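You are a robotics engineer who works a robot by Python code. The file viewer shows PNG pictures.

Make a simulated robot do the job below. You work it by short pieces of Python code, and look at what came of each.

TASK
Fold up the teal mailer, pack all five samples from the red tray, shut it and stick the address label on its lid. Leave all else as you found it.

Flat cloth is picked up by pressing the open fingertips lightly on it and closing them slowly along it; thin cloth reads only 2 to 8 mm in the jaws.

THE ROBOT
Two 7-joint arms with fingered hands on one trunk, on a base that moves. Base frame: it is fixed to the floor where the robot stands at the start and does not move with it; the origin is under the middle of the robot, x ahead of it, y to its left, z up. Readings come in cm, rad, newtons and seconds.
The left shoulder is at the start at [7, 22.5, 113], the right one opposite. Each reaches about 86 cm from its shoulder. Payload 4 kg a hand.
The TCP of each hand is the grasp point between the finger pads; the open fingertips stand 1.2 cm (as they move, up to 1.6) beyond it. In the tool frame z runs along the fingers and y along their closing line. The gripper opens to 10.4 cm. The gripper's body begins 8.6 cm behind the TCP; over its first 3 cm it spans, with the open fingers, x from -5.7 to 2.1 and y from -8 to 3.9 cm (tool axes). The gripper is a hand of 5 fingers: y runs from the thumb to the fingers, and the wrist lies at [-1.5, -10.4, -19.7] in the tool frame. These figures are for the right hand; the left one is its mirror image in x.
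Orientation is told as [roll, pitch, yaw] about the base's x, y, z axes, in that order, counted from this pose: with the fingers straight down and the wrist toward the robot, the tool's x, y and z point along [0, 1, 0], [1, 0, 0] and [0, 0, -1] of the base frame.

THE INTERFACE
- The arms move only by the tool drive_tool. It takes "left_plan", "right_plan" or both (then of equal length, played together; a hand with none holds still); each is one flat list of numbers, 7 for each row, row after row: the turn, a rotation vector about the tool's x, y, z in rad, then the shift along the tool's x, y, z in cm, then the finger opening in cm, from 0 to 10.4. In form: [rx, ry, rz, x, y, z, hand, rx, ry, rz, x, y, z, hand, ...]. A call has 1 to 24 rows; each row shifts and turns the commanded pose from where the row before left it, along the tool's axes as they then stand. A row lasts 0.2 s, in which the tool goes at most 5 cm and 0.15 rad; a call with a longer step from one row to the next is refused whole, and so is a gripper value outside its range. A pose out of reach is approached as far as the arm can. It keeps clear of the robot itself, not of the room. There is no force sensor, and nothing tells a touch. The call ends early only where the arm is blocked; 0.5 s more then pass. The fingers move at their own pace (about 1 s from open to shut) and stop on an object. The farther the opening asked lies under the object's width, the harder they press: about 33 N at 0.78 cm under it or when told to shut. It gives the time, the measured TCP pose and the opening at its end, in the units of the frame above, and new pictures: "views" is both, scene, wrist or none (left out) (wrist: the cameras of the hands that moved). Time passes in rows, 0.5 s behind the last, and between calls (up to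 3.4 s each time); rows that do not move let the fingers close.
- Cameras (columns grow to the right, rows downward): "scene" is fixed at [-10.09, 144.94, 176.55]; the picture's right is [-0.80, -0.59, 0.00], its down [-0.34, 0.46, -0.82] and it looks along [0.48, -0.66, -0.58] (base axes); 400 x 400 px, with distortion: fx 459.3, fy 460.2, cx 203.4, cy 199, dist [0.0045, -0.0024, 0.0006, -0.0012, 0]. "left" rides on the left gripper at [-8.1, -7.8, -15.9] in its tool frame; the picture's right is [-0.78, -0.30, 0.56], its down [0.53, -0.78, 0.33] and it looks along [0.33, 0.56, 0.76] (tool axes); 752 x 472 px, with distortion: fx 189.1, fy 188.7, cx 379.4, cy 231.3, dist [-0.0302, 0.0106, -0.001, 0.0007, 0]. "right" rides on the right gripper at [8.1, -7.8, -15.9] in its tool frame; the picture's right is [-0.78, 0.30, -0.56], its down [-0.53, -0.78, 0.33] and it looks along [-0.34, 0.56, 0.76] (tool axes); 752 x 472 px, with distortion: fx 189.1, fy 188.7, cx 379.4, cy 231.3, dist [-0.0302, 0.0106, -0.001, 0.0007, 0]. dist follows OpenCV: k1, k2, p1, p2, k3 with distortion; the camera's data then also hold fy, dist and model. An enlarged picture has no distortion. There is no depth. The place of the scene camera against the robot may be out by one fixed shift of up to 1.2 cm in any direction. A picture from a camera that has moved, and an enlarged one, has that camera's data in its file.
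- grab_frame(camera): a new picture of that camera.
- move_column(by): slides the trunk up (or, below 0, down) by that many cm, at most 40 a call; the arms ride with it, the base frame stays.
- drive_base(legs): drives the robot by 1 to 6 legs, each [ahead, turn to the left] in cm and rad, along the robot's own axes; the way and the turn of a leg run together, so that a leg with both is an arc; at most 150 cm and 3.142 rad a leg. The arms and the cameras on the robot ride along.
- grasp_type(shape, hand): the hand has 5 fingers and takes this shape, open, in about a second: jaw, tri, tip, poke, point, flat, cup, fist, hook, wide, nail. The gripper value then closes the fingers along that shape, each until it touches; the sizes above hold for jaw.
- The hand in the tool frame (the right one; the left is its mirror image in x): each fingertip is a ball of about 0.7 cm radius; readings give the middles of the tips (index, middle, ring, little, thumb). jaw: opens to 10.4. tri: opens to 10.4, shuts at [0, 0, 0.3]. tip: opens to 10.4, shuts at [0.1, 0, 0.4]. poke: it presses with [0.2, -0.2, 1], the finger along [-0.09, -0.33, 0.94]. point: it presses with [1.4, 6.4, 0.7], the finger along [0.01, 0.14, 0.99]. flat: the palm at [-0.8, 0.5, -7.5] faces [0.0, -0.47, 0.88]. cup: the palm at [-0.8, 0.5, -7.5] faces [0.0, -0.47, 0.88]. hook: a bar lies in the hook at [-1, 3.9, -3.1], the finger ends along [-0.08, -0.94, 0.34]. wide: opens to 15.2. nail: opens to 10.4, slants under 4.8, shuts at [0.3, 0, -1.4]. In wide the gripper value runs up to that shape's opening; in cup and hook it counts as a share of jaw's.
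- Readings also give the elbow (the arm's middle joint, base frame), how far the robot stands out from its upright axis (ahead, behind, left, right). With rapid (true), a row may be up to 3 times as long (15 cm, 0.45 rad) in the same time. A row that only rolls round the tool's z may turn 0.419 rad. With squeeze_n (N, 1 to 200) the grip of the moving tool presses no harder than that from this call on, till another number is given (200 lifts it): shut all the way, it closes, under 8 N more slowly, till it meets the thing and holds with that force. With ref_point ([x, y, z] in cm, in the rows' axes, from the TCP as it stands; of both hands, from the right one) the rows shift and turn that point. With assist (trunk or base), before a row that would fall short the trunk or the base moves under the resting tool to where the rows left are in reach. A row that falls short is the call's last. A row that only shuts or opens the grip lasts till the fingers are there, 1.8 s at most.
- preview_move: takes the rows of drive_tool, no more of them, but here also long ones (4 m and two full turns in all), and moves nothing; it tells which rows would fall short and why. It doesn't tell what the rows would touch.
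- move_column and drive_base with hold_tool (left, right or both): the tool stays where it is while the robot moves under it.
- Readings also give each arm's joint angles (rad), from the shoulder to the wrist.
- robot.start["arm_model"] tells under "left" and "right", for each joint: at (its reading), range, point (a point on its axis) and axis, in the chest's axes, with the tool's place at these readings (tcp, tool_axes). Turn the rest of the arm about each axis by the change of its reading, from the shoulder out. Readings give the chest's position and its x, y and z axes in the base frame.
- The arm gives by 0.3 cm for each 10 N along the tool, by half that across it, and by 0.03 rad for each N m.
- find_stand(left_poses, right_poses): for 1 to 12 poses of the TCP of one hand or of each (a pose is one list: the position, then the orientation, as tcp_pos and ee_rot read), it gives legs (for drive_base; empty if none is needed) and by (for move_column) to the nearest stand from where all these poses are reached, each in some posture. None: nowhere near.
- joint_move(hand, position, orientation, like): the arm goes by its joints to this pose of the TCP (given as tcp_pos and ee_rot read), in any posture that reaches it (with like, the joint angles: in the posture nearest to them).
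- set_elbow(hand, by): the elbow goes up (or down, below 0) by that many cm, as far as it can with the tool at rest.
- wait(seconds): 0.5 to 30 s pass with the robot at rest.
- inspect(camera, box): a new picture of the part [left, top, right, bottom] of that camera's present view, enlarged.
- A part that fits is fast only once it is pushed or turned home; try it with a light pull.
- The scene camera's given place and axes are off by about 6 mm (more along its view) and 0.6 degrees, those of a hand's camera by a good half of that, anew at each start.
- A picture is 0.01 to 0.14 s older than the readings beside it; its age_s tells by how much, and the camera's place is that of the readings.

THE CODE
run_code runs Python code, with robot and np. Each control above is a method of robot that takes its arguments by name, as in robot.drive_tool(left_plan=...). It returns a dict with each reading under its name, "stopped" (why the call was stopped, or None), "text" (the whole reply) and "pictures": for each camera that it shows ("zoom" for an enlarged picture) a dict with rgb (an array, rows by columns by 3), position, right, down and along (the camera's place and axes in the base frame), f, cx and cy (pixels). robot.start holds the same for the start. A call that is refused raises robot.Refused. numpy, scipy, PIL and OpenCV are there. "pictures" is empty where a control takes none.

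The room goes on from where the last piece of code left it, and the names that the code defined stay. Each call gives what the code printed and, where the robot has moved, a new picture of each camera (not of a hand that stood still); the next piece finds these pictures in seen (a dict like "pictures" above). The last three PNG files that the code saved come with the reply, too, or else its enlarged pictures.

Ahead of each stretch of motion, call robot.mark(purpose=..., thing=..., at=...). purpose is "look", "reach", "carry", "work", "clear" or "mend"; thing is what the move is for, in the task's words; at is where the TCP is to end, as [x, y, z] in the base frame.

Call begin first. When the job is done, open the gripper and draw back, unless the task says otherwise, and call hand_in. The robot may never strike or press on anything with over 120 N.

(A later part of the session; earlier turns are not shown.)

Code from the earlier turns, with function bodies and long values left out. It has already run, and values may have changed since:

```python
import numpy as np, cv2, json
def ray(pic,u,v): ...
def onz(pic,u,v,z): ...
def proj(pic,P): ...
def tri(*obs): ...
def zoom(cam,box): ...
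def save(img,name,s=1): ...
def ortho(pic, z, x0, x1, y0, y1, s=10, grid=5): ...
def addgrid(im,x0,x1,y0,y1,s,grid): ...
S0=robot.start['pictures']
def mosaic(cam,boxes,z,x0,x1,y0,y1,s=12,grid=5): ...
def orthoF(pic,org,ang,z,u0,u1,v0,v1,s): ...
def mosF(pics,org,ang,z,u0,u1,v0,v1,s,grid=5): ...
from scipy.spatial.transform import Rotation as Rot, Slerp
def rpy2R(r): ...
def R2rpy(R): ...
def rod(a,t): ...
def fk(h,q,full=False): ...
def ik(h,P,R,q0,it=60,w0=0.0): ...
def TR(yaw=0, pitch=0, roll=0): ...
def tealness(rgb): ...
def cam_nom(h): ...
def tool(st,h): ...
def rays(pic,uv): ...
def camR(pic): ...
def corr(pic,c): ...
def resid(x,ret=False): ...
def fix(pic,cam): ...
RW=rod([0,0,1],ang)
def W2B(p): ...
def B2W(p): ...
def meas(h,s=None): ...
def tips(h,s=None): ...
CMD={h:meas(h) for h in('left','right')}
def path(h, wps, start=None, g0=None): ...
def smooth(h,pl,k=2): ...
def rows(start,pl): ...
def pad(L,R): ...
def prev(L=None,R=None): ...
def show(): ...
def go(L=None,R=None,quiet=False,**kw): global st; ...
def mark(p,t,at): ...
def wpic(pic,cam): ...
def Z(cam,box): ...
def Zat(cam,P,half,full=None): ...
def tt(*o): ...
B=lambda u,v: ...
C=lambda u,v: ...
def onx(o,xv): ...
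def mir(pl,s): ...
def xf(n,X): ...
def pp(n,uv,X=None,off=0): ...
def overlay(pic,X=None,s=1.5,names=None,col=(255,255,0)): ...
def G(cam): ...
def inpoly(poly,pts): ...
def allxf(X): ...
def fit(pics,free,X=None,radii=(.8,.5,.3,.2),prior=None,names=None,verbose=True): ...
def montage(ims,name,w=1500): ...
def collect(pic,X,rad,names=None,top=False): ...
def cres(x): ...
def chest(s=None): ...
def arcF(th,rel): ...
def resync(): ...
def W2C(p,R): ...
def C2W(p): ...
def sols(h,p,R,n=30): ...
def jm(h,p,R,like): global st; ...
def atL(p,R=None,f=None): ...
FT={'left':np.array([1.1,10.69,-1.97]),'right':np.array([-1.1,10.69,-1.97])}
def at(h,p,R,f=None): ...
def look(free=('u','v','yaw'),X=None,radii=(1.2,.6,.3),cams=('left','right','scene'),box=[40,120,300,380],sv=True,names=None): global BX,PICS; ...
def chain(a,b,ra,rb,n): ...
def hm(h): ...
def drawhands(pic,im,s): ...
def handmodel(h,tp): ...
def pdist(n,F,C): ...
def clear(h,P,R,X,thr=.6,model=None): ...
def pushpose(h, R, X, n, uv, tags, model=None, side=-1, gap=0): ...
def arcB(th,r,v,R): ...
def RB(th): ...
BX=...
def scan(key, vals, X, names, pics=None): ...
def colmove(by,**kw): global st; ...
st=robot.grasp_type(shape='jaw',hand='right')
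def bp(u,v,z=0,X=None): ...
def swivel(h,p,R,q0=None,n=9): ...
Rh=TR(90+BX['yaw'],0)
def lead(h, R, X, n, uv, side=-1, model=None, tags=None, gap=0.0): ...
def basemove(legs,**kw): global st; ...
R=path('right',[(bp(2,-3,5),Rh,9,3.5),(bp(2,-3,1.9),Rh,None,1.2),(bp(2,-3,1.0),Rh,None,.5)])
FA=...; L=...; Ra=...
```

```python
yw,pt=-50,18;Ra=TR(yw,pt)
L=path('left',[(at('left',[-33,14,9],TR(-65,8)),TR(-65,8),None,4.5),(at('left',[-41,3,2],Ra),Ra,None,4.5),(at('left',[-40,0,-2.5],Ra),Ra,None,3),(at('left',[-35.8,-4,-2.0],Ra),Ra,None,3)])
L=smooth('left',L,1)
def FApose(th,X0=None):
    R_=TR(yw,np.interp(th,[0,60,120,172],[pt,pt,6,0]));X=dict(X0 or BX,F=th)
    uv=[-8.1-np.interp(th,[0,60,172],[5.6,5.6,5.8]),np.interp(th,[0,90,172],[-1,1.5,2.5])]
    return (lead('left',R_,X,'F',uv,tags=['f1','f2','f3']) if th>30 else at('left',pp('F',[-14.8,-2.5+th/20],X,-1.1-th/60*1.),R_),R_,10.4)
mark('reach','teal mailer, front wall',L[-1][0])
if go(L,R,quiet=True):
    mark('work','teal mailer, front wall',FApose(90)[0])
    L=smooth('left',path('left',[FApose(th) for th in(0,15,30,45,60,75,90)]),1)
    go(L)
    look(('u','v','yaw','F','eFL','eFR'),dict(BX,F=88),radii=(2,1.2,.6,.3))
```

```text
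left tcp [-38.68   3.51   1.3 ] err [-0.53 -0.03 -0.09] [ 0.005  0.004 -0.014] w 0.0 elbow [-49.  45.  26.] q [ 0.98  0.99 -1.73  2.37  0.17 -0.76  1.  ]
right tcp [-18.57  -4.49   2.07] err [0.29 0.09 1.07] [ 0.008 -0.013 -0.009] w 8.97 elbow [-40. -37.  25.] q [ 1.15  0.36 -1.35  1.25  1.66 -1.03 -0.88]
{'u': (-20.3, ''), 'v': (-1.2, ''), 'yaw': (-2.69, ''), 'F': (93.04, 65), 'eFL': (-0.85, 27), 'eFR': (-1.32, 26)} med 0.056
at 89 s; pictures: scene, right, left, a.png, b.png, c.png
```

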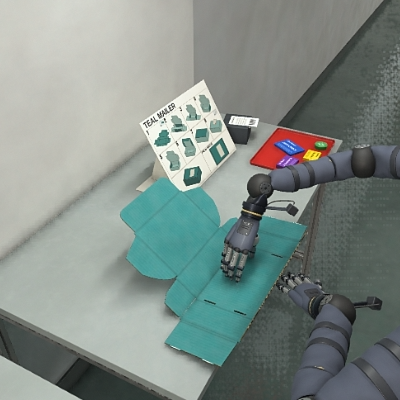

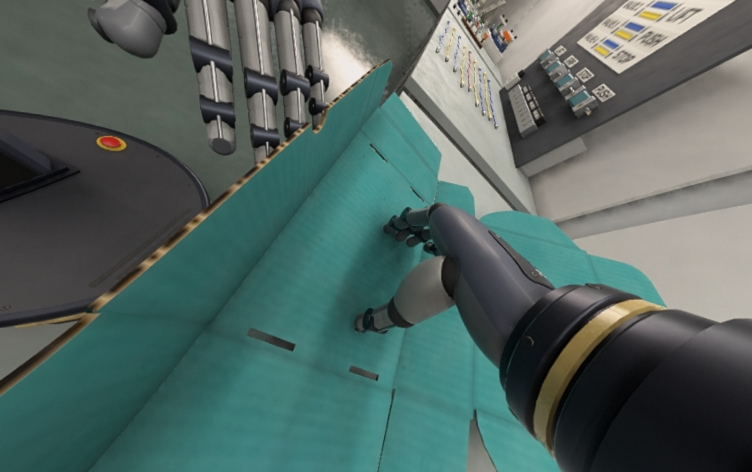

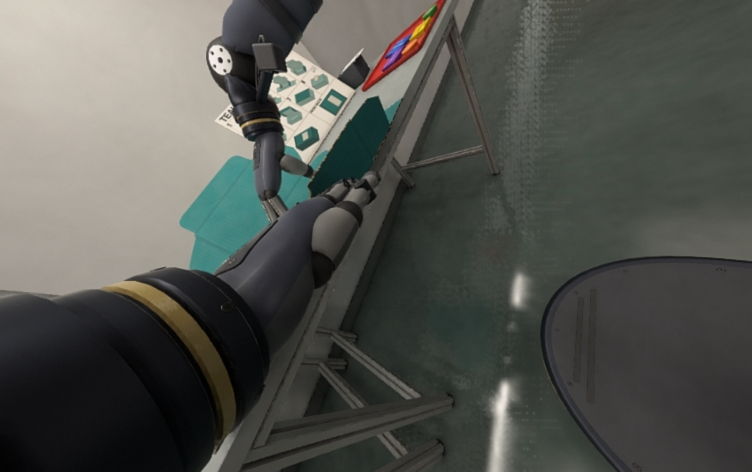

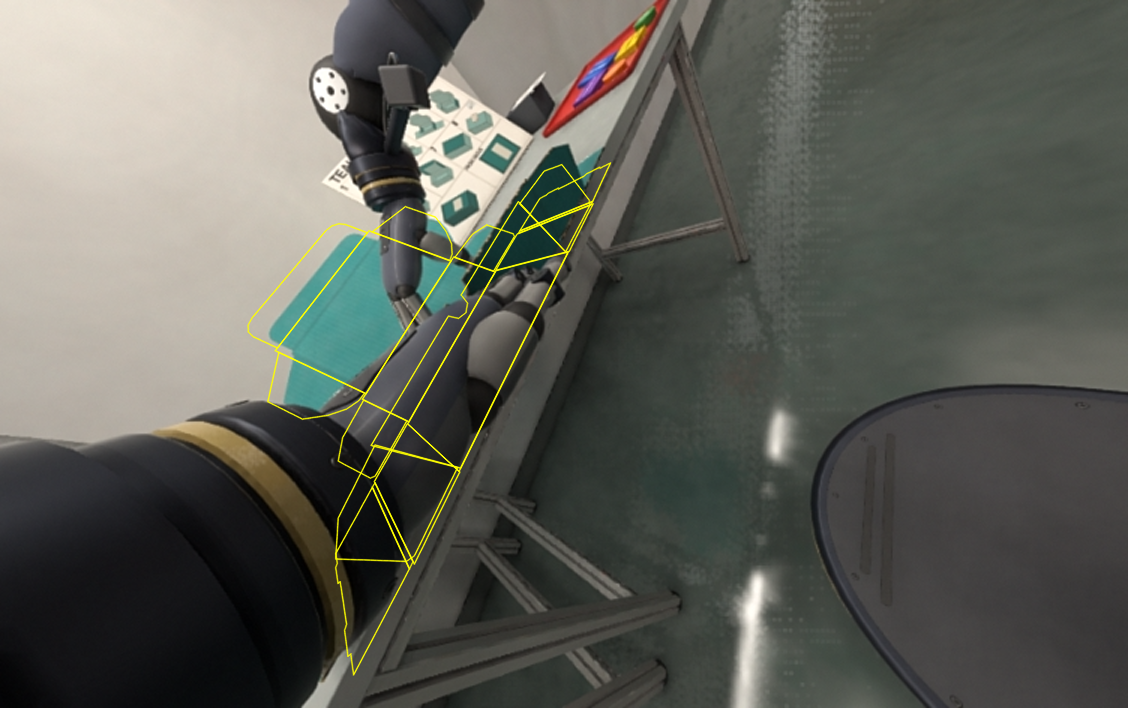

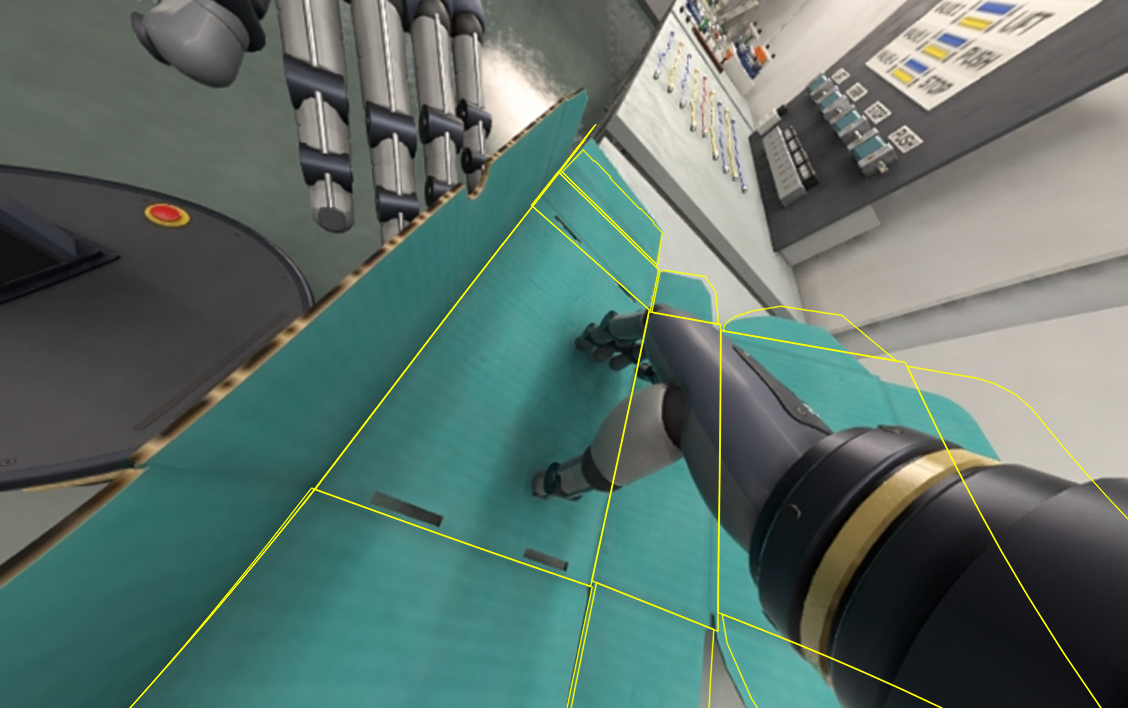

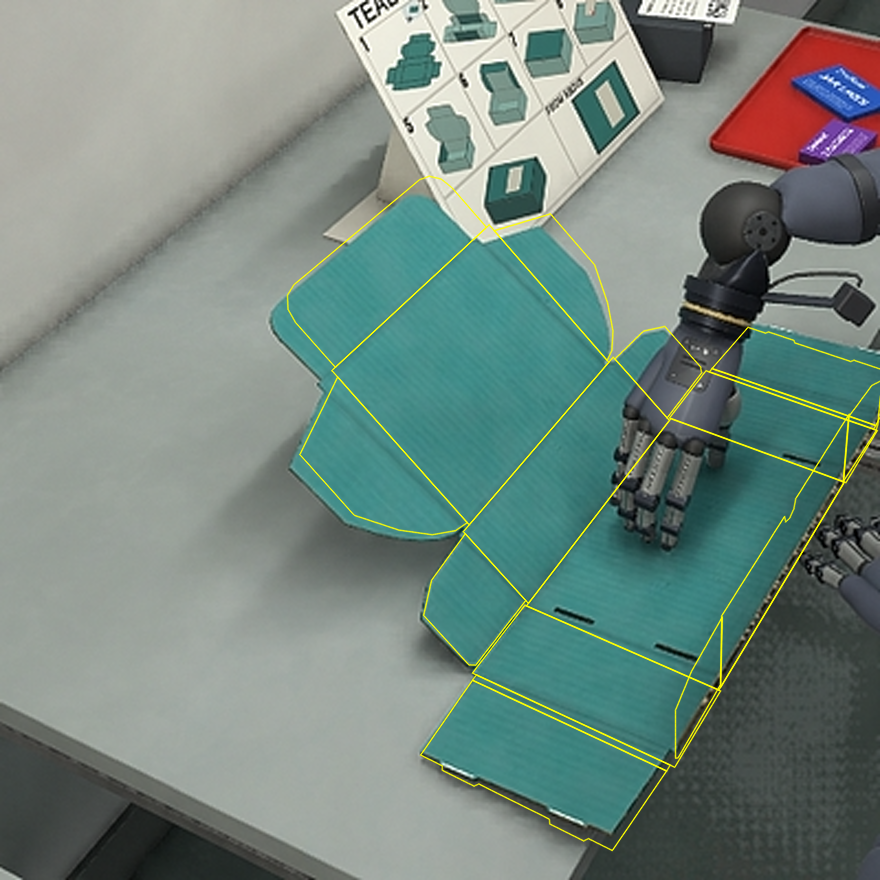

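```python
X=dict(BX,F=70,tp=4,dz=.6)
look(('u','v','yaw','tp','dz','F','B'),X,radii=(2,1.2,.6,.3),sv=False);save(overlay(PICS['right']),'b.png')
print(st['left_fingertips'],tips('left'))
```

```text
{'u': (-20.06, ''), 'v': (-1.34, ''), 'yaw': (-2.73, ''), 'tp': (5.59, ''), 'dz': (0.6, ''), 'F': (71.36, 41), 'B': (42.26, 3)} med 0.063
[[-1.2, 9.59, -2.6], [1.07, 10.6, -1.93], [3.13, 9.82, -2.42], [5.31, 7.29, -3.25], [-4.1, 5.68, -4.66]] [[-34.004  -4.123   5.78 ]
 [-31.535  -3.56    5.327]
 [-30.484  -1.589   5.65 ]
 [-30.466   1.839   5.953]
 [-38.935  -2.667   7.009]]
at 90 s; pictures: b.png
```

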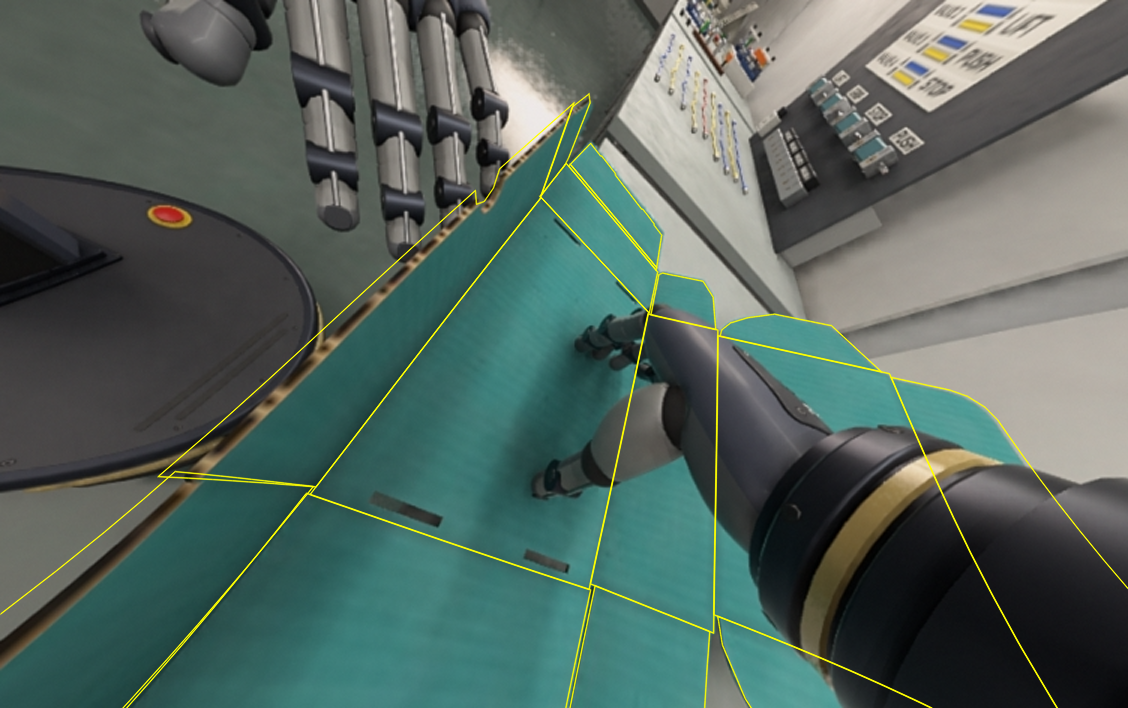

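```python
r=robot.grab_frame(camera='left');print([k for k in r],r['text'])
CP={'left':np.array([-8.1,-7.8,-15.9]),'right':np.array([8.1,-7.8,-15.9])}
CR={h:rpy2R(robot.start[h+'_ee_rot']).T@camR(S0[h]) for h in('left','right')}
def nowpose(h):
    p=robot.grab_frame(camera=h)['pictures'][h];R=camR(p)@np.linalg.inv(CR[h]);R=Rot.from_matrix(R).as_matrix()
    return B2W(np.array(p['position'])-R@CP[h]),RW.T@R
for h in('left','right'):
    P,R_=nowpose(h);print(h,P,P-CMD[h][0],Rot.from_matrix(R_@CMD[h][1].T).as_rotvec())
X=dict(BX,F=77,tp=4.5)
look(('u','v','yaw','tp','dz','F','B'),X,radii=(.8,.5,.3),sv=False);save(overlay(PICS['right']),'b.png')
```

```text
['stopped', 'text', 'taken', 'pictures'] taken
left [-38.604   3.509   1.451] [-0.455 -0.033  0.057] [ 0.004  0.002 -0.01 ]
right [-18.45   -4.316   1.83 ] [0.408 0.267 0.83 ] [ 0.012 -0.013 -0.002]
{'u': (-20.06, ''), 'v': (-1.37, ''), 'yaw': (-2.64, ''), 'tp': (4.89, ''), 'dz': (0.53, ''), 'F': (74.83, 56), 'B': (41.76, 2)} med 0.065
at 90 s; pictures: b.png
```

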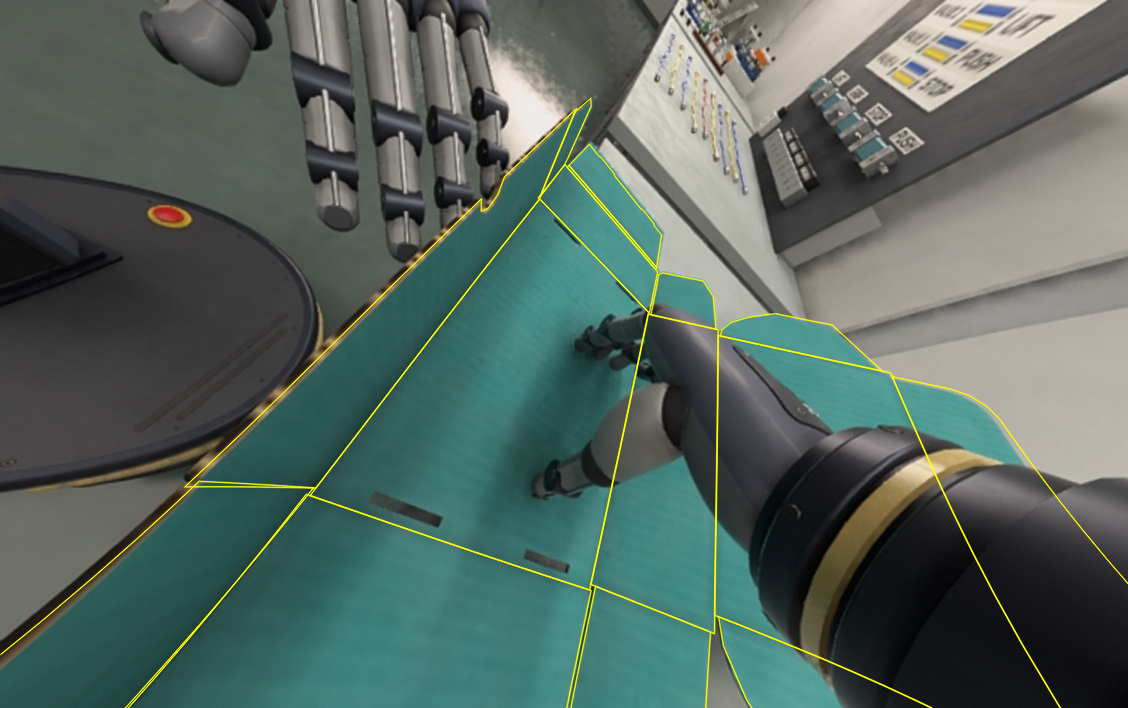

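```python
X0=dict(BX,tp=0,dz=.03,u=-20.0)
def FApose(th):
    R_=TR(yw,np.interp(th,[60,120,172],[pt,6,0]));X=dict(X0,F=th)
    uv=[-8.1-np.interp(th,[90,172],[5.5,5.7]),np.interp(th,[90,172],[1,-1])]
    return (lead('left',R_,X,'F',uv,tags=['f1','f2','f3']),R_,10.4)
wp=[FApose(th) for th in(98,108,118,128,138,148,157,165,172,177)]
mark('work','teal mailer, front wall',wp[-1][0])
L=path('left',wp)
print([clear('left',p[0],p[1],dict(X0,F=th)) for p,th in zip(wp,(98,108,118,128,138,148,157,165,172,177))])
r=prev(L)
if 'every row' in r['text']:
    go(L);print(tips('left'))
    look(('u','v','yaw','F','eFL','eFR'),dict(X0,F=166),radii=(2,1.2,.6,.3))
```

```text
['F:f2v-0.0', 'F:f2v-0.0', 'F:f2v0.0', 'F:f2v0.0', 'F:f2v-0.0', 'F:f2v-0.0', 'F:f1v-0.0', 'F:f1v0.0', 'F:f1v0.0', 'base:f1^0.3 F:f1v-0.0 table:f1 0.5']
n 10 k 1 every row is in reach
left fingertips at the last pose, as now bent (base frame): [[29.9, 64.2, 87.9], [32.2, 65.3, 87.3], [33.1, 67.5, 87.9], [32.8, 70.6, 89.2], [25.0, 64.5, 90.1]]
left tcp [-30.84   4.81   0.32] err [-0.47 -0.13  0.85] [-0.037 -0.055 -0.025] w 0.0 elbow [-45.  43.  29.] q [ 1.22  0.88 -1.79  2.11  0.62 -0.7   0.75]
right tcp [-18.56  -4.56   1.39] err [0.3  0.02 0.39] [ 0.007 -0.007 -0.009] w 8.76 elbow [-40. -36.  24.] q [ 1.13  0.36 -1.35  1.24  1.66 -1.02 -0.89]
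[[-25.959  -3.328   3.495]
 [-23.497  -2.927   3.223]
 [-22.284  -0.99    3.998]
 [-22.063   2.454   4.502]
 [-30.767  -2.006   5.25 ]]
{'u': (-17.83, ''), 'v': (-0.45, ''), 'yaw': (-5.62, ''), 'F': (140.82, 80), 'eFL': (-12.48, 50), 'eFR': (-17.38, 77)} med 0.044
at 93 s; pictures: scene, right, left, a.png, b.png, c.png
```

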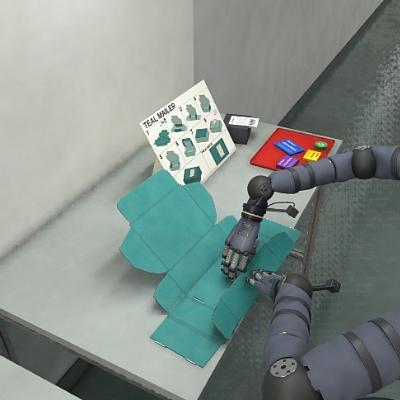

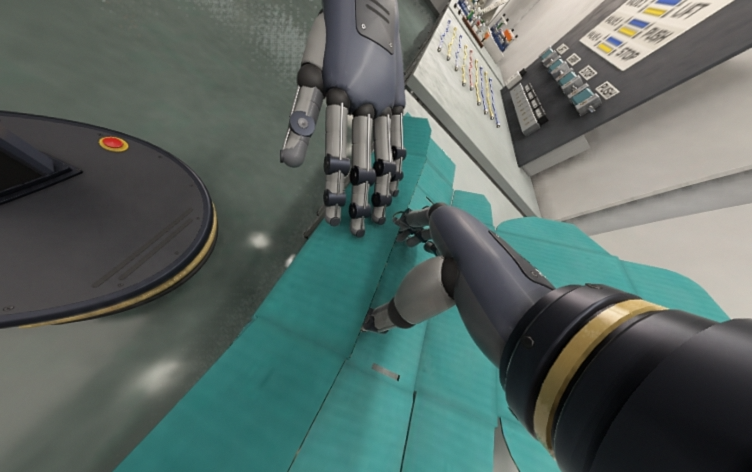

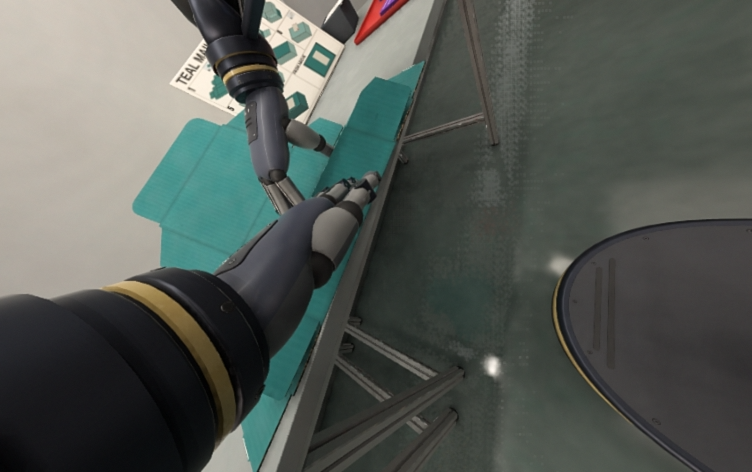

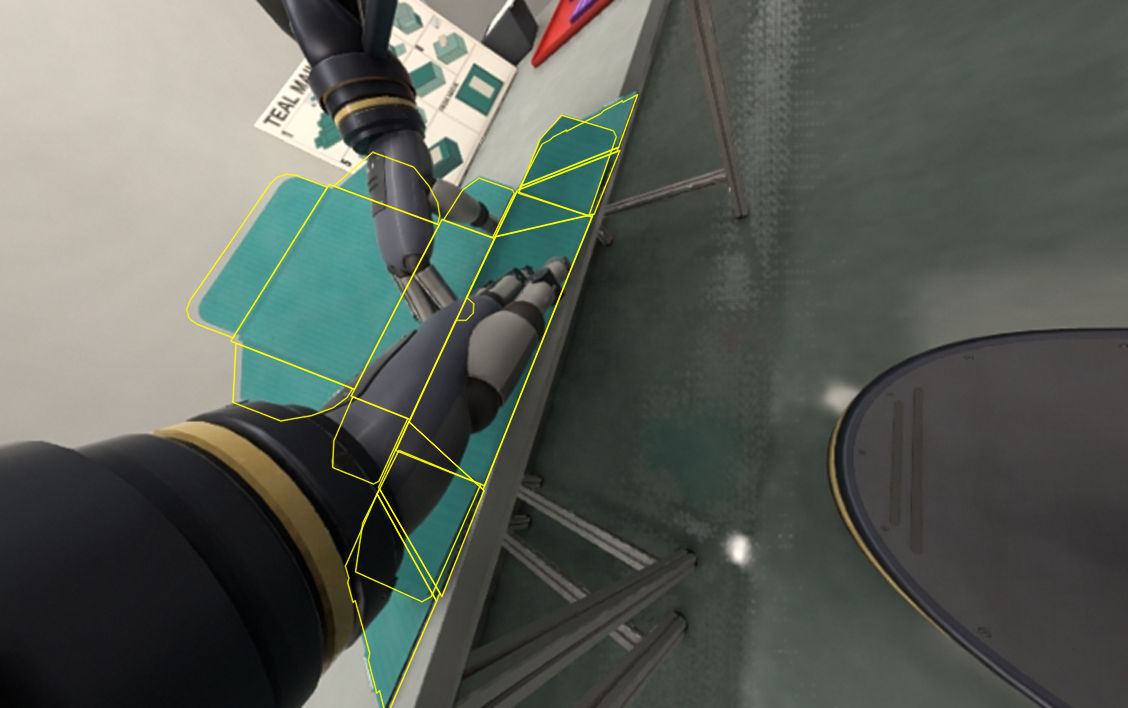

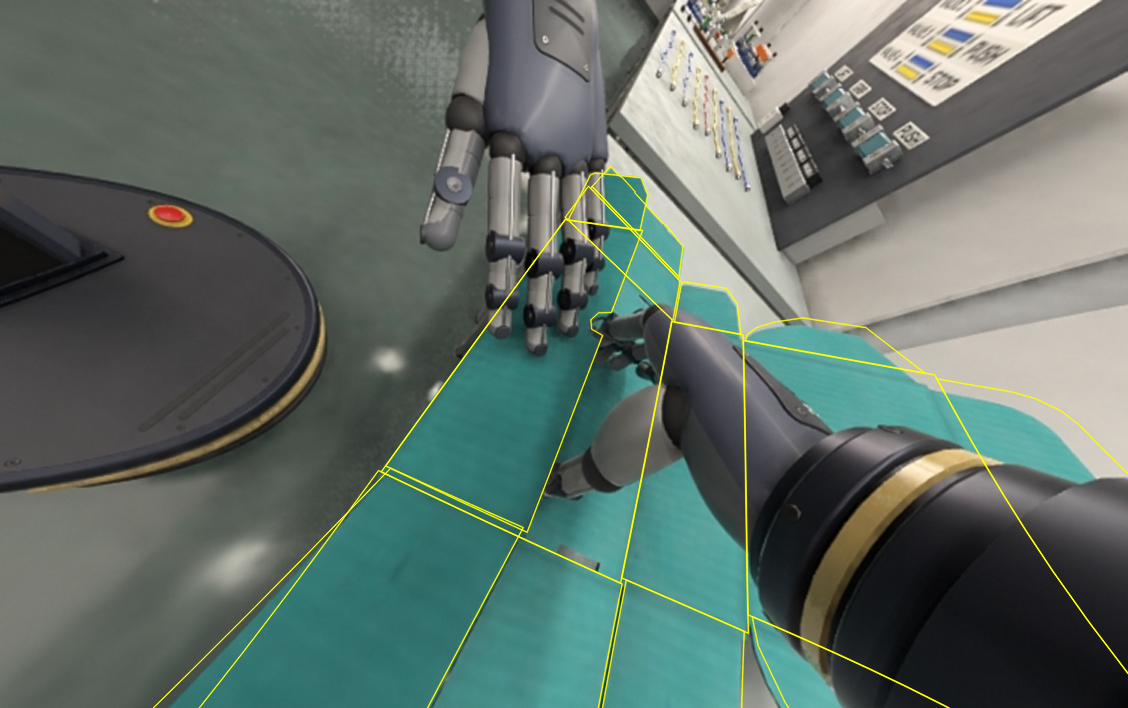

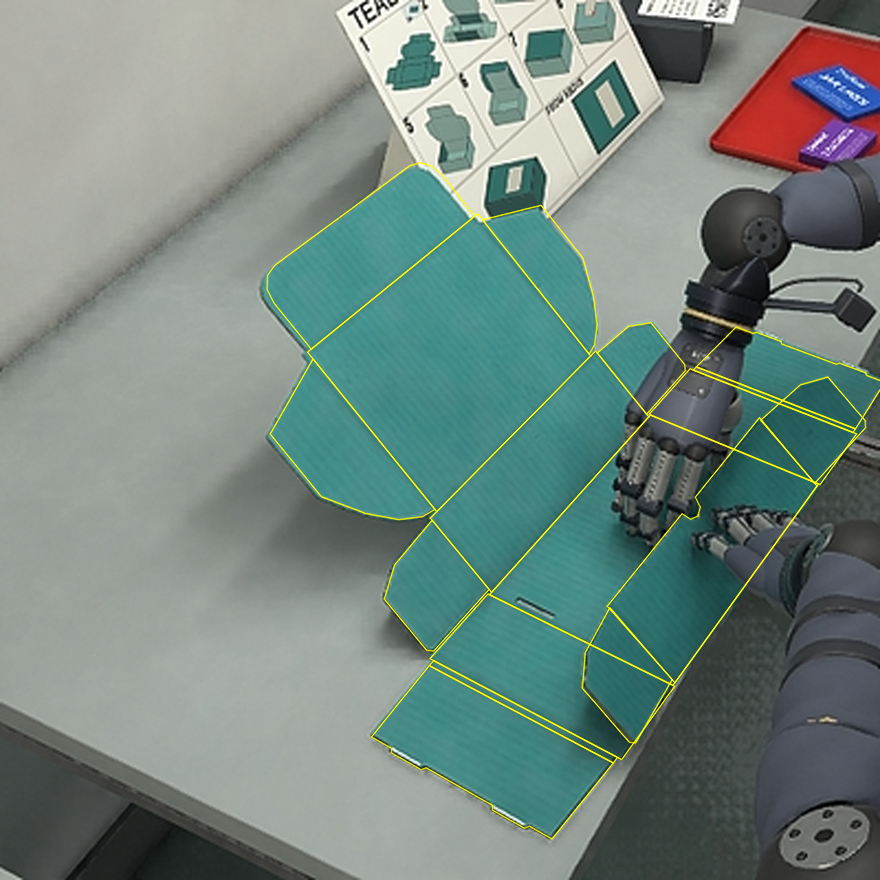

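```python
for h in('left','right'):
    P,R_=nowpose(h);print(h,P,P-CMD[h][0],Rot.from_matrix(R_@CMD[h][1].T).as_rotvec())
look(('u','v','yaw','F','eFL','eFR','oL','oR','B','tp','dz'),BX,radii=(1,.6,.3),sv=False)
z1=Z('scene',[190,280,265,355]);z2=Z('left',[330,50,450,170]);z3=Z('right',[60,300,420,472])
montage([cv2.resize(z1['rgb'],None,fx=1.8,fy=1.8),overlay(z1,s=1.8)],'a.png');save(overlay(z2),'b.png');save(overlay(z3),'c.png')
```

```text
left [-30.769   4.691   0.432] [-0.399 -0.252  0.962] [-0.036 -0.056 -0.026]
right [-18.691  -4.54    1.369] [0.167 0.043 0.369] [ 0.009 -0.007 -0.007]
{'u': (-17.84, ''), 'v': (-0.56, ''), 'yaw': (-5.8, ''), 'F': (140.5, 83), 'eFL': (-13.25, 47), 'eFR': (-15.78, 79), 'oL': (-0.1, 41), 'oR': (0.73, 34), 'B': (40.01, 4), 'tp': (0.07, ''), 'dz': (0.05, '')} med 0.026
at 93 s; pictures: a.png, b.png, c.png
```

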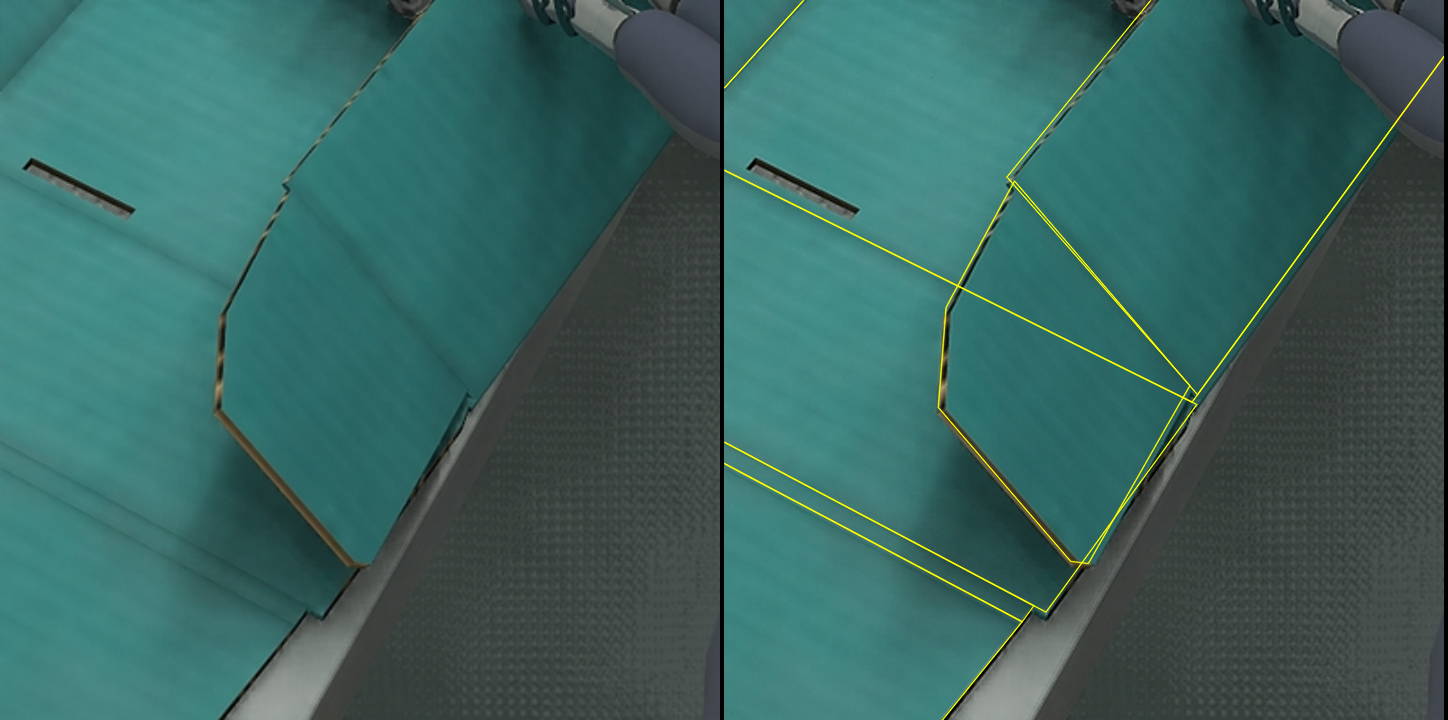

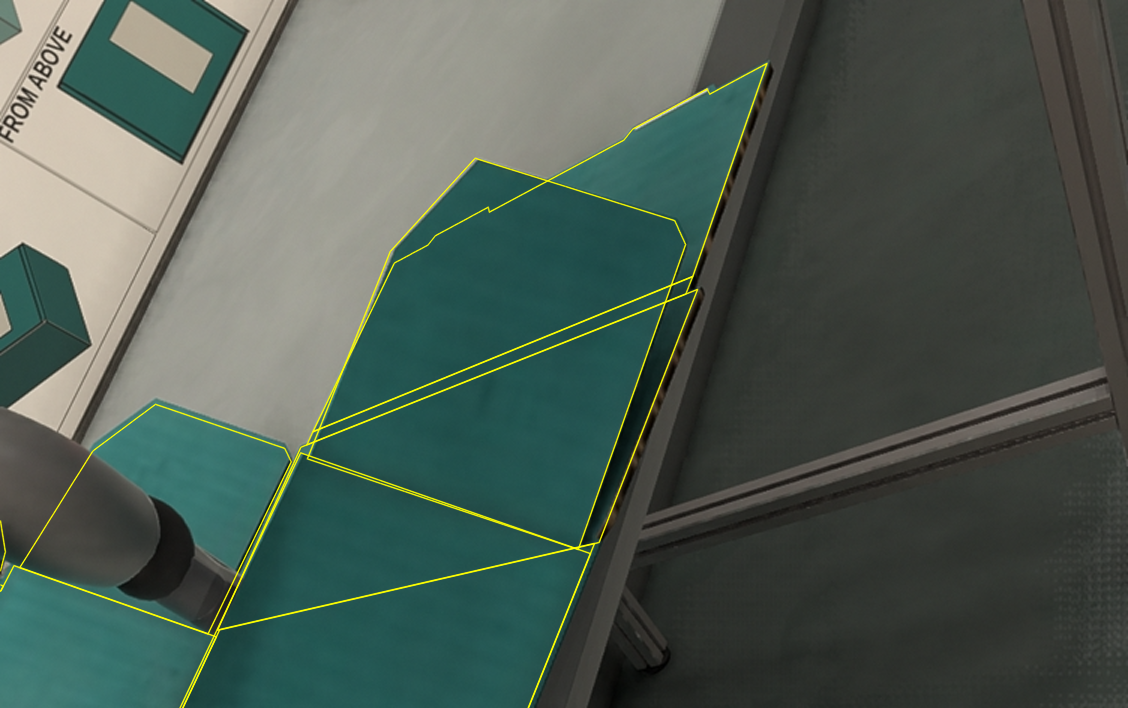

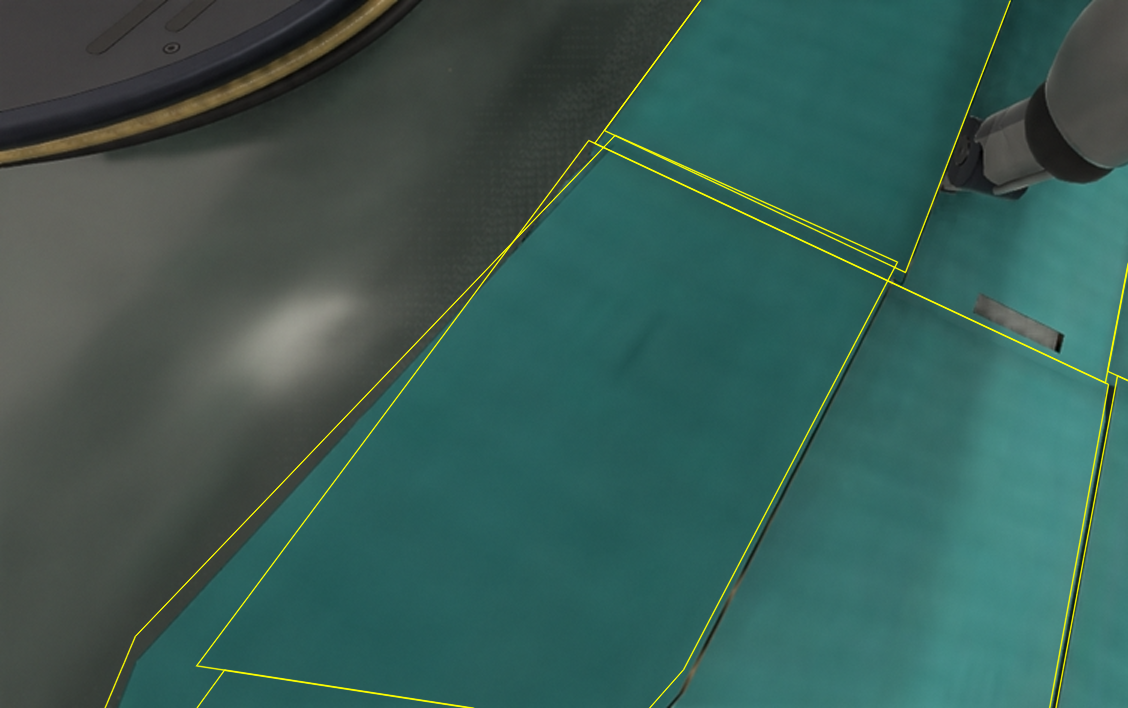

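```python
X0=dict(BX,tp=0,dz=.03,eFL=0,eFR=0)
wp=[FApose(th) for th in(140,128,114,100,86,72,58)]
mark('clear','teal mailer, front wall',wp[-1][0])
L=path('left',wp)
r=prev(L)
if 'every row' in r['text']:
    go(L);print(tips('left'))
    look(None,X0,sv=False)
    BX=fit(list(PICS.values()),['u','v','yaw'],BX,radii=(1,.6,.3),names=['iL','oL','lid','tuck','wL','wR','eBL'])
    look(('F','eFL','eFR'),dict(BX,F=70),radii=(3,2,1.2,.6,.3))
```

```text
n 7 k 1 every row is in reach
left fingertips at the last pose, as now bent (base frame): [[21.8, 64.5, 89.8], [24.1, 65.3, 89.9], [24.8, 67.5, 90.4], [24.4, 71.0, 90.2], [16.5, 65.1, 90.7]]
left tcp [-37.46   5.53  -1.49] err [ 0.08 -0.01  0.  ] [ 0.002 -0.002 -0.003] w 0.0 elbow [-54.  47.  24.] q [ 0.75  1.07 -1.62  2.27 -0.12 -0.55  1.09]
right tcp [-18.73  -4.48   1.46] err [0.13 0.1  0.46] [ 0.012 -0.007 -0.004] w 8.74 elbow [-40. -36.  24.] q [ 1.13  0.36 -1.35  1.24  1.66 -1.02 -0.9 ]
[[-33.067  -1.637   3.941]
 [-30.608  -1.118   3.562]
 [-29.436   1.05    3.861]
 [-29.382   4.356   4.294]
 [-38.085  -0.152   4.685]]
{'u': (-17.76, ''), 'v': (-0.63, ''), 'yaw': (-5.74, '')} med 0.076
{'F': (72.01, 44), 'eFL': (-1.22, 34), 'eFR': (-0.82, 55)} med 0.034
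at 94 s; pictures: scene, left, a.png, b.png, c.png
```

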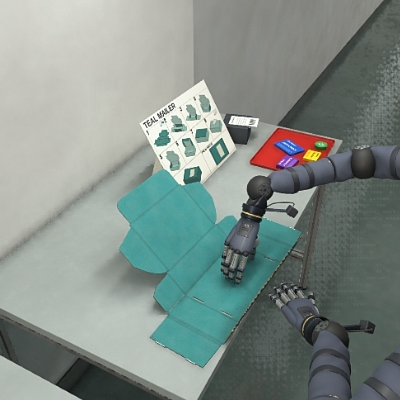

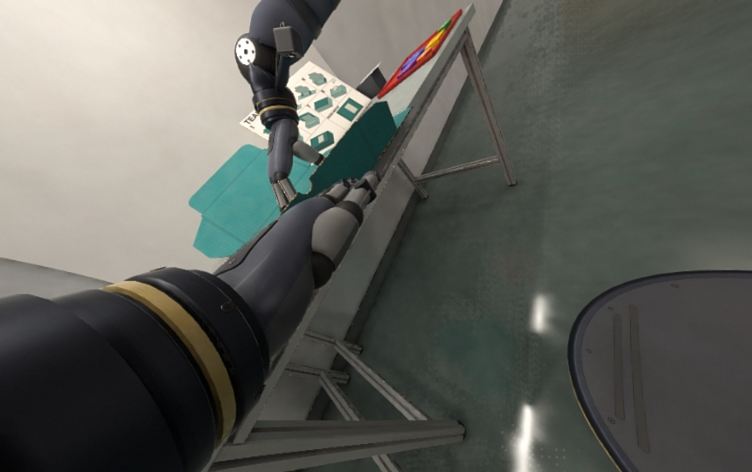

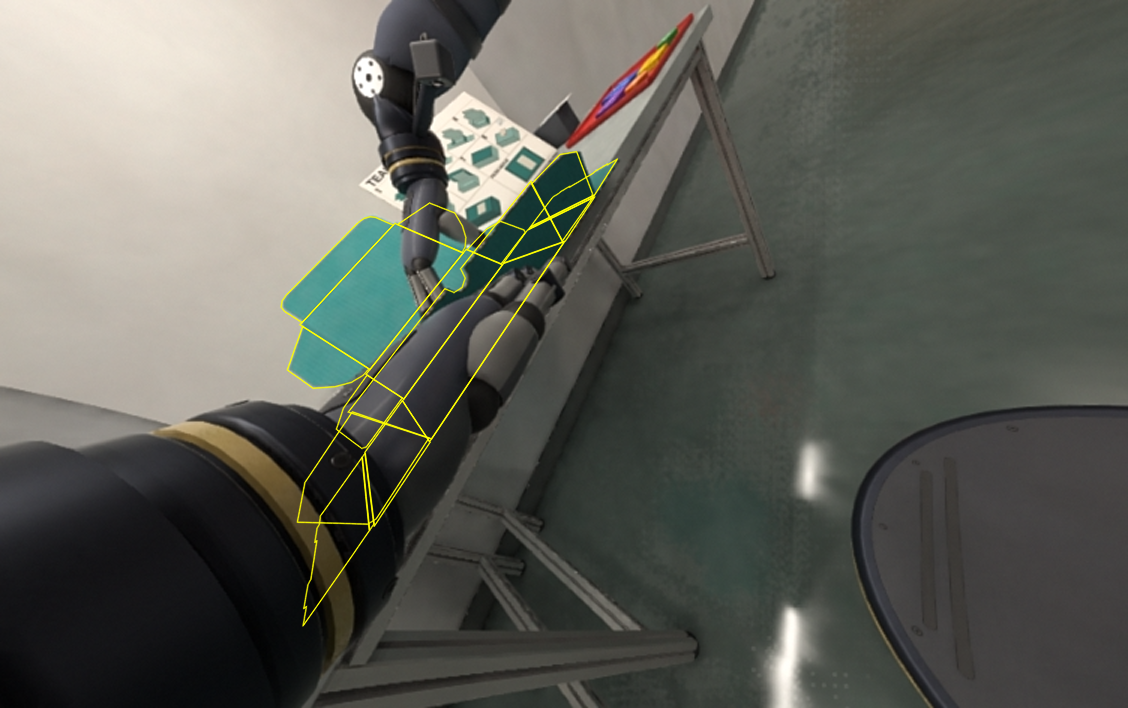

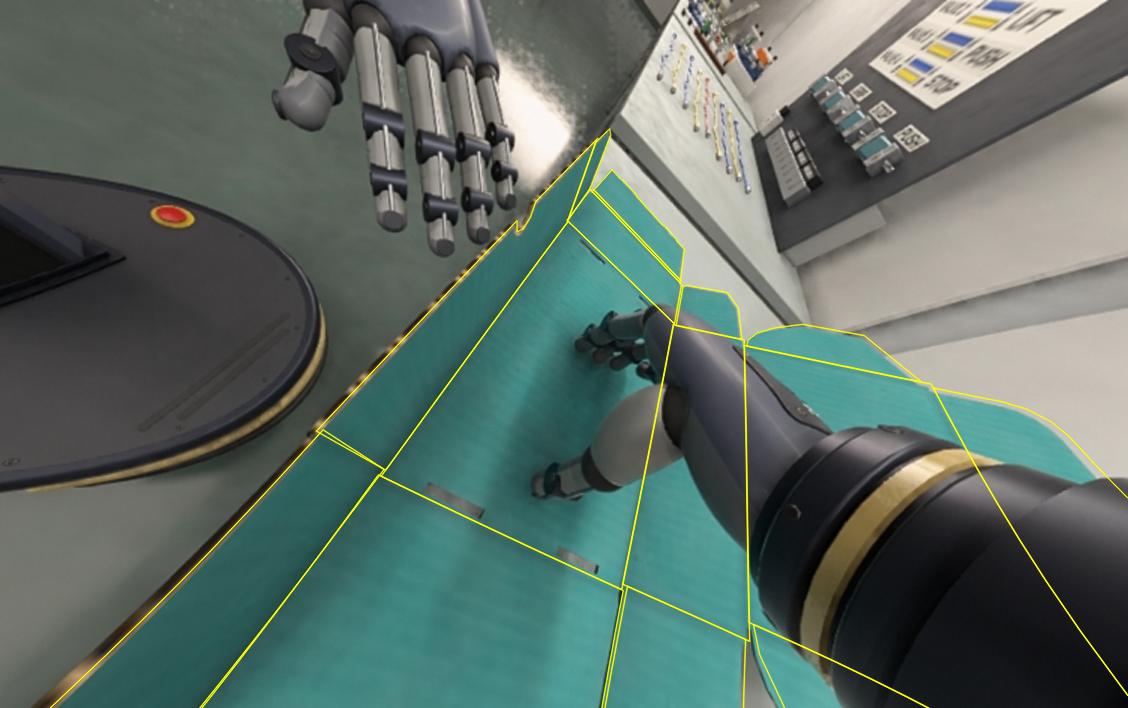

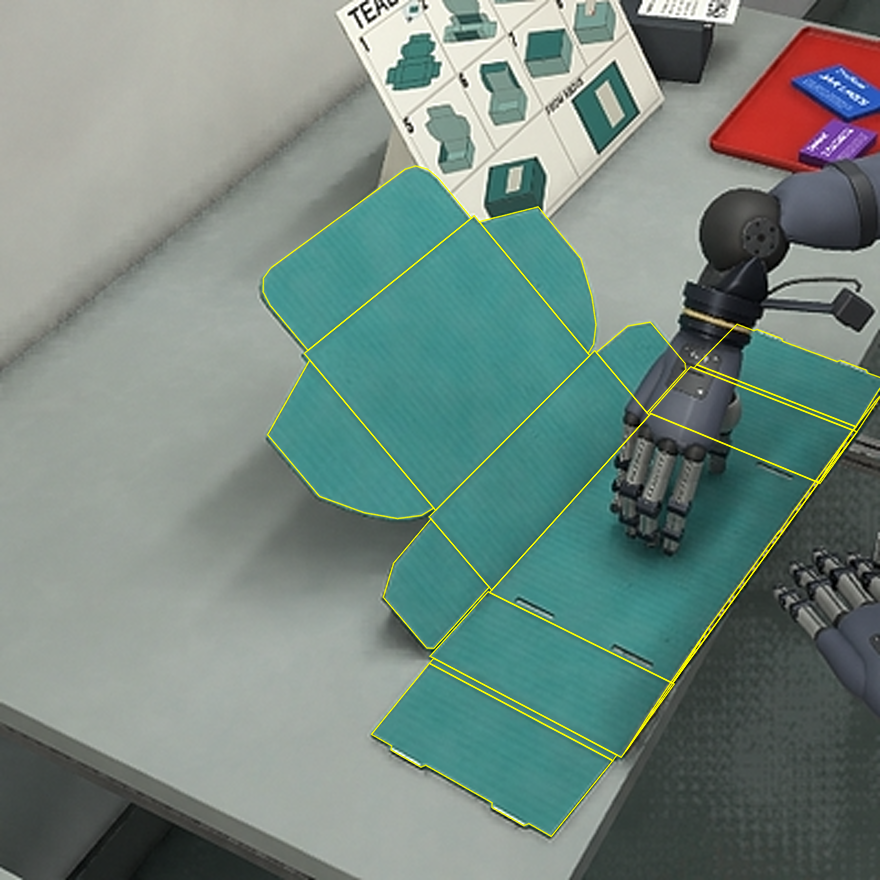

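```python
print(st['right_fingertips'])
JAW=lambda h,w: handmodel(h,np.array([[.62,w/2+.66,.36],[-1.1,w/2+.7,.38],[-2.75,w/2+.8,0],[-4.25,min(w/2+.7,5.7),np.interp(w,[0,8,10.4],[-1.2,-1.45,-1.9])],[0,-w/2-.77,.25]])*[1 if h=='right' else -1,1,1])
FLAT={'left':handmodel('left',[[-1.2,9.58,-2.55],[1.05,10.62,-1.92],[3.26,9.78,-2.42],[5.5,7.3,-3.25],[-4.05,5.68,-4.68]]),'right':handmodel('right',[[1.2,9.58,-2.55],[-1.05,10.62,-1.92],[-3.26,9.78,-2.42],[-5.5,7.3,-3.25],[4.05,5.68,-4.68]])}
def mind(h,P,R,X,names,model,tags=None):
    c,r,tag=model;C=c@R.T+P;F=allxf(X);m=np.ones(len(r),bool) if tags is None else np.isin(tag,tags)
    return min((pdist(n,F,C)[0]-r-.08)[m].min() for n in names)
X=dict(BX,lid=0,wL=-9,eFL=0,eFR=0)
for nm,model,f in(('jaw',JAW('right',10.4),[-.2,5.9,.4]),('flat',FLAT['right'],FT['right'])):
  for yw_ in(0,20,40):
    for pt_ in((0,10,20,28) if nm=='jaw' else (-25,-15,-8)):
      for u_ in(0,-2):
        R_=TR(yw_+BX['yaw'],pt_);P=bp(u_,3,1.)-R_@np.array(f)
        ths=[th for th in range(110,165,2) if mind('right',P,R_,dict(X,B=th,lid=6),['B','lid','tuck','wL','wR','eBL','eBR'],model)>.2]
        print(nm,yw_,pt_,u_,'maxB',max(ths) if ths else None,'front clr',round(mind('right',P,R_,X,['F','eFL','eFR'],model),1),clear('right',P,R_,X,.3,model))
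```

```text
[[0.62, 5.11, 0.38], [-1.12, 5.04, 0.28], [-2.69, 5.26, 0.06], [-4.28, 5.0, -1.53], [0.04, -5.21, 0.31]]
jaw 0 0 0 maxB 126 front clr -0.8 base:f1^-0.2 F:thv-0.8 table:f1 -0.0
jaw 0 0 -2 maxB 130 front clr 0.8 base:f1^-0.2 table:f1 -0.0
jaw 0 10 0 maxB 134 front clr -1.0 base:f1^-0.2 F:thv-1.0 table:f1 -0.0
jaw 0 10 -2 maxB 136 front clr -0.2 base:f1^-0.2 F:palm^-0.2 table:f1 -0.0
jaw 0 20 0 maxB 142 front clr -1.5 base:f1^-0.3 F:palm^-1.5 table:f1 -0.0
jaw 0 20 -2 maxB 144 front clr -1.2 base:f1^-0.3 F:palmv-1.2 table:f1 -0.0
jaw 0 28 0 maxB 144 front clr -1.5 base:f1^-0.3 F:palmv-1.5 table:f1 -0.0
jaw 0 28 -2 maxB 148 front clr -1.4 base:f1^-0.3 F:palmv-1.4 table:f1 -0.0
jaw 20 0 0 maxB 124 front clr -0.4 base:f1^-0.2 F:th^-0.4 table:f1 -0.0
jaw 20 0 -2 maxB 128 front clr 0.7 base:f1^-0.2 table:f1 -0.0
jaw 20 10 0 maxB 132 front clr -0.6 base:f1^-0.2 F:thv-0.6 table:f1 -0.0
jaw 20 10 -2 maxB 136 front clr -0.1 base:f1^-0.2 F:palm^-0.1 table:f1 -0.0
jaw 20 20 0 maxB 140 front clr -1.4 base:f1^-0.3 F:palm^-1.4 table:f1 -0.0
jaw 20 20 -2 maxB 142 front clr -1.6 base:f1^-0.3 F:palmv-1.6 table:f1 -0.0
jaw 20 28 0 maxB 144 front clr -1.6 base:f1^-0.3 F:palm^-1.6 table:f1 -0.0
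jaw 20 28 -2 maxB 148 front clr -1.4 base:f1^-0.3 F:palmv-1.4 table:f1 -0.0
jaw 40 0 0 maxB 120 front clr -1.1 base:f1^-0.2 F:th^-1.1 table:f1 -0.0
jaw 40 0 -2 maxB 122 front clr -0.8 base:f1^-0.2 F:thv-0.8 table:f1 -0.0
jaw 40 10 0 maxB 126 front clr -1.1 base:f1^-0.2 F:th^-1.1 table:f1 -0.0
jaw 40 10 -2 maxB 130 front clr -1.0 base:f1^-0.2 F:thv-1.0 table:f1 -0.0
jaw 40 20 0 maxB 136 front clr -1.7 base:f1^-0.3 F:thv-1.7 table:f1 -0.0
jaw 40 20 -2 maxB 138 front clr -1.3 base:f1^-0.3 F:palm^-1.3 table:f1 -0.0
jaw 40 28 0 maxB 142 front clr -1.9 base:f1^-0.3 F:palm^-1.9 eFR:wristv-0.2 table:f1 -0.0
jaw 40 28 -2 maxB 144 front clr -1.8 base:f1^-0.3 F:palmv-1.8 table:f1 -0.0
flat 0 -25 0 maxB 114 front clr 3.3 base:f1^-0.2 table:f1 -0.0
flat 0 -25 -2 maxB 120 front clr 1.7 base:f1^-0.2 table:f1 -0.0
flat 0 -15 0 maxB 124 front clr 1.2 base:f1^-0.2 table:f1 0.0
flat 0 -15 -2 maxB 128 front clr -0.1 base:f1^-0.2 F:palm^-0.1 table:f1 0.0
flat 0 -8 0 maxB 130 front clr -0.3 base:f1^-0.2 F:palm^-0.3 table:f1 0.0
flat 0 -8 -2 maxB 134 front clr -1.0 base:f1^-0.2 F:palmv-1.0 table:f1 0.0
flat 20 -25 0 maxB 114 front clr 2.7 base:f1^-0.2 table:f1 -0.0
flat 20 -25 -2 maxB 118 front clr 1.1 base:f1^-0.2 table:f1 -0.0
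flat 20 -15 0 maxB 122 front clr 0.9 base:f1^-0.2 table:f1 0.0
flat 20 -15 -2 maxB 126 front clr -0.5 base:f1^-0.2 F:th^-0.5 table:f1 0.0
flat 20 -8 0 maxB 128 front clr -0.4 base:f1^-0.2 F:th^-0.4 table:f1 0.0
flat 20 -8 -2 maxB 132 front clr -1.0 base:f1^-0.2 F:f0^-1.0 table:f1 0.0
flat 40 -25 0 maxB 110 front clr 2.6 base:f1^-0.2 table:f1 -0.0
flat 40 -25 -2 maxB 112 front clr 0.7 base:f1^-0.2 table:f1 -0.0
flat 40 -15 0 maxB 116 front clr 1.2 base:f1^-0.2 table:f1 0.0
flat 40 -15 -2 maxB 120 front clr -0.5 base:f1^-0.2 F:th^-0.5 table:f1 0.0
flat 40 -8 0 maxB 122 front clr -0.0 base:f1^-0.2 F:th^-0.0 table:f1 0.0
flat 40 -8 -2 maxB 126 front clr -1.0 base:f1^-0.2 F:th^-1.0 table:f1 0.0
at 94 s; pictures: none, as the robot has not moved
```

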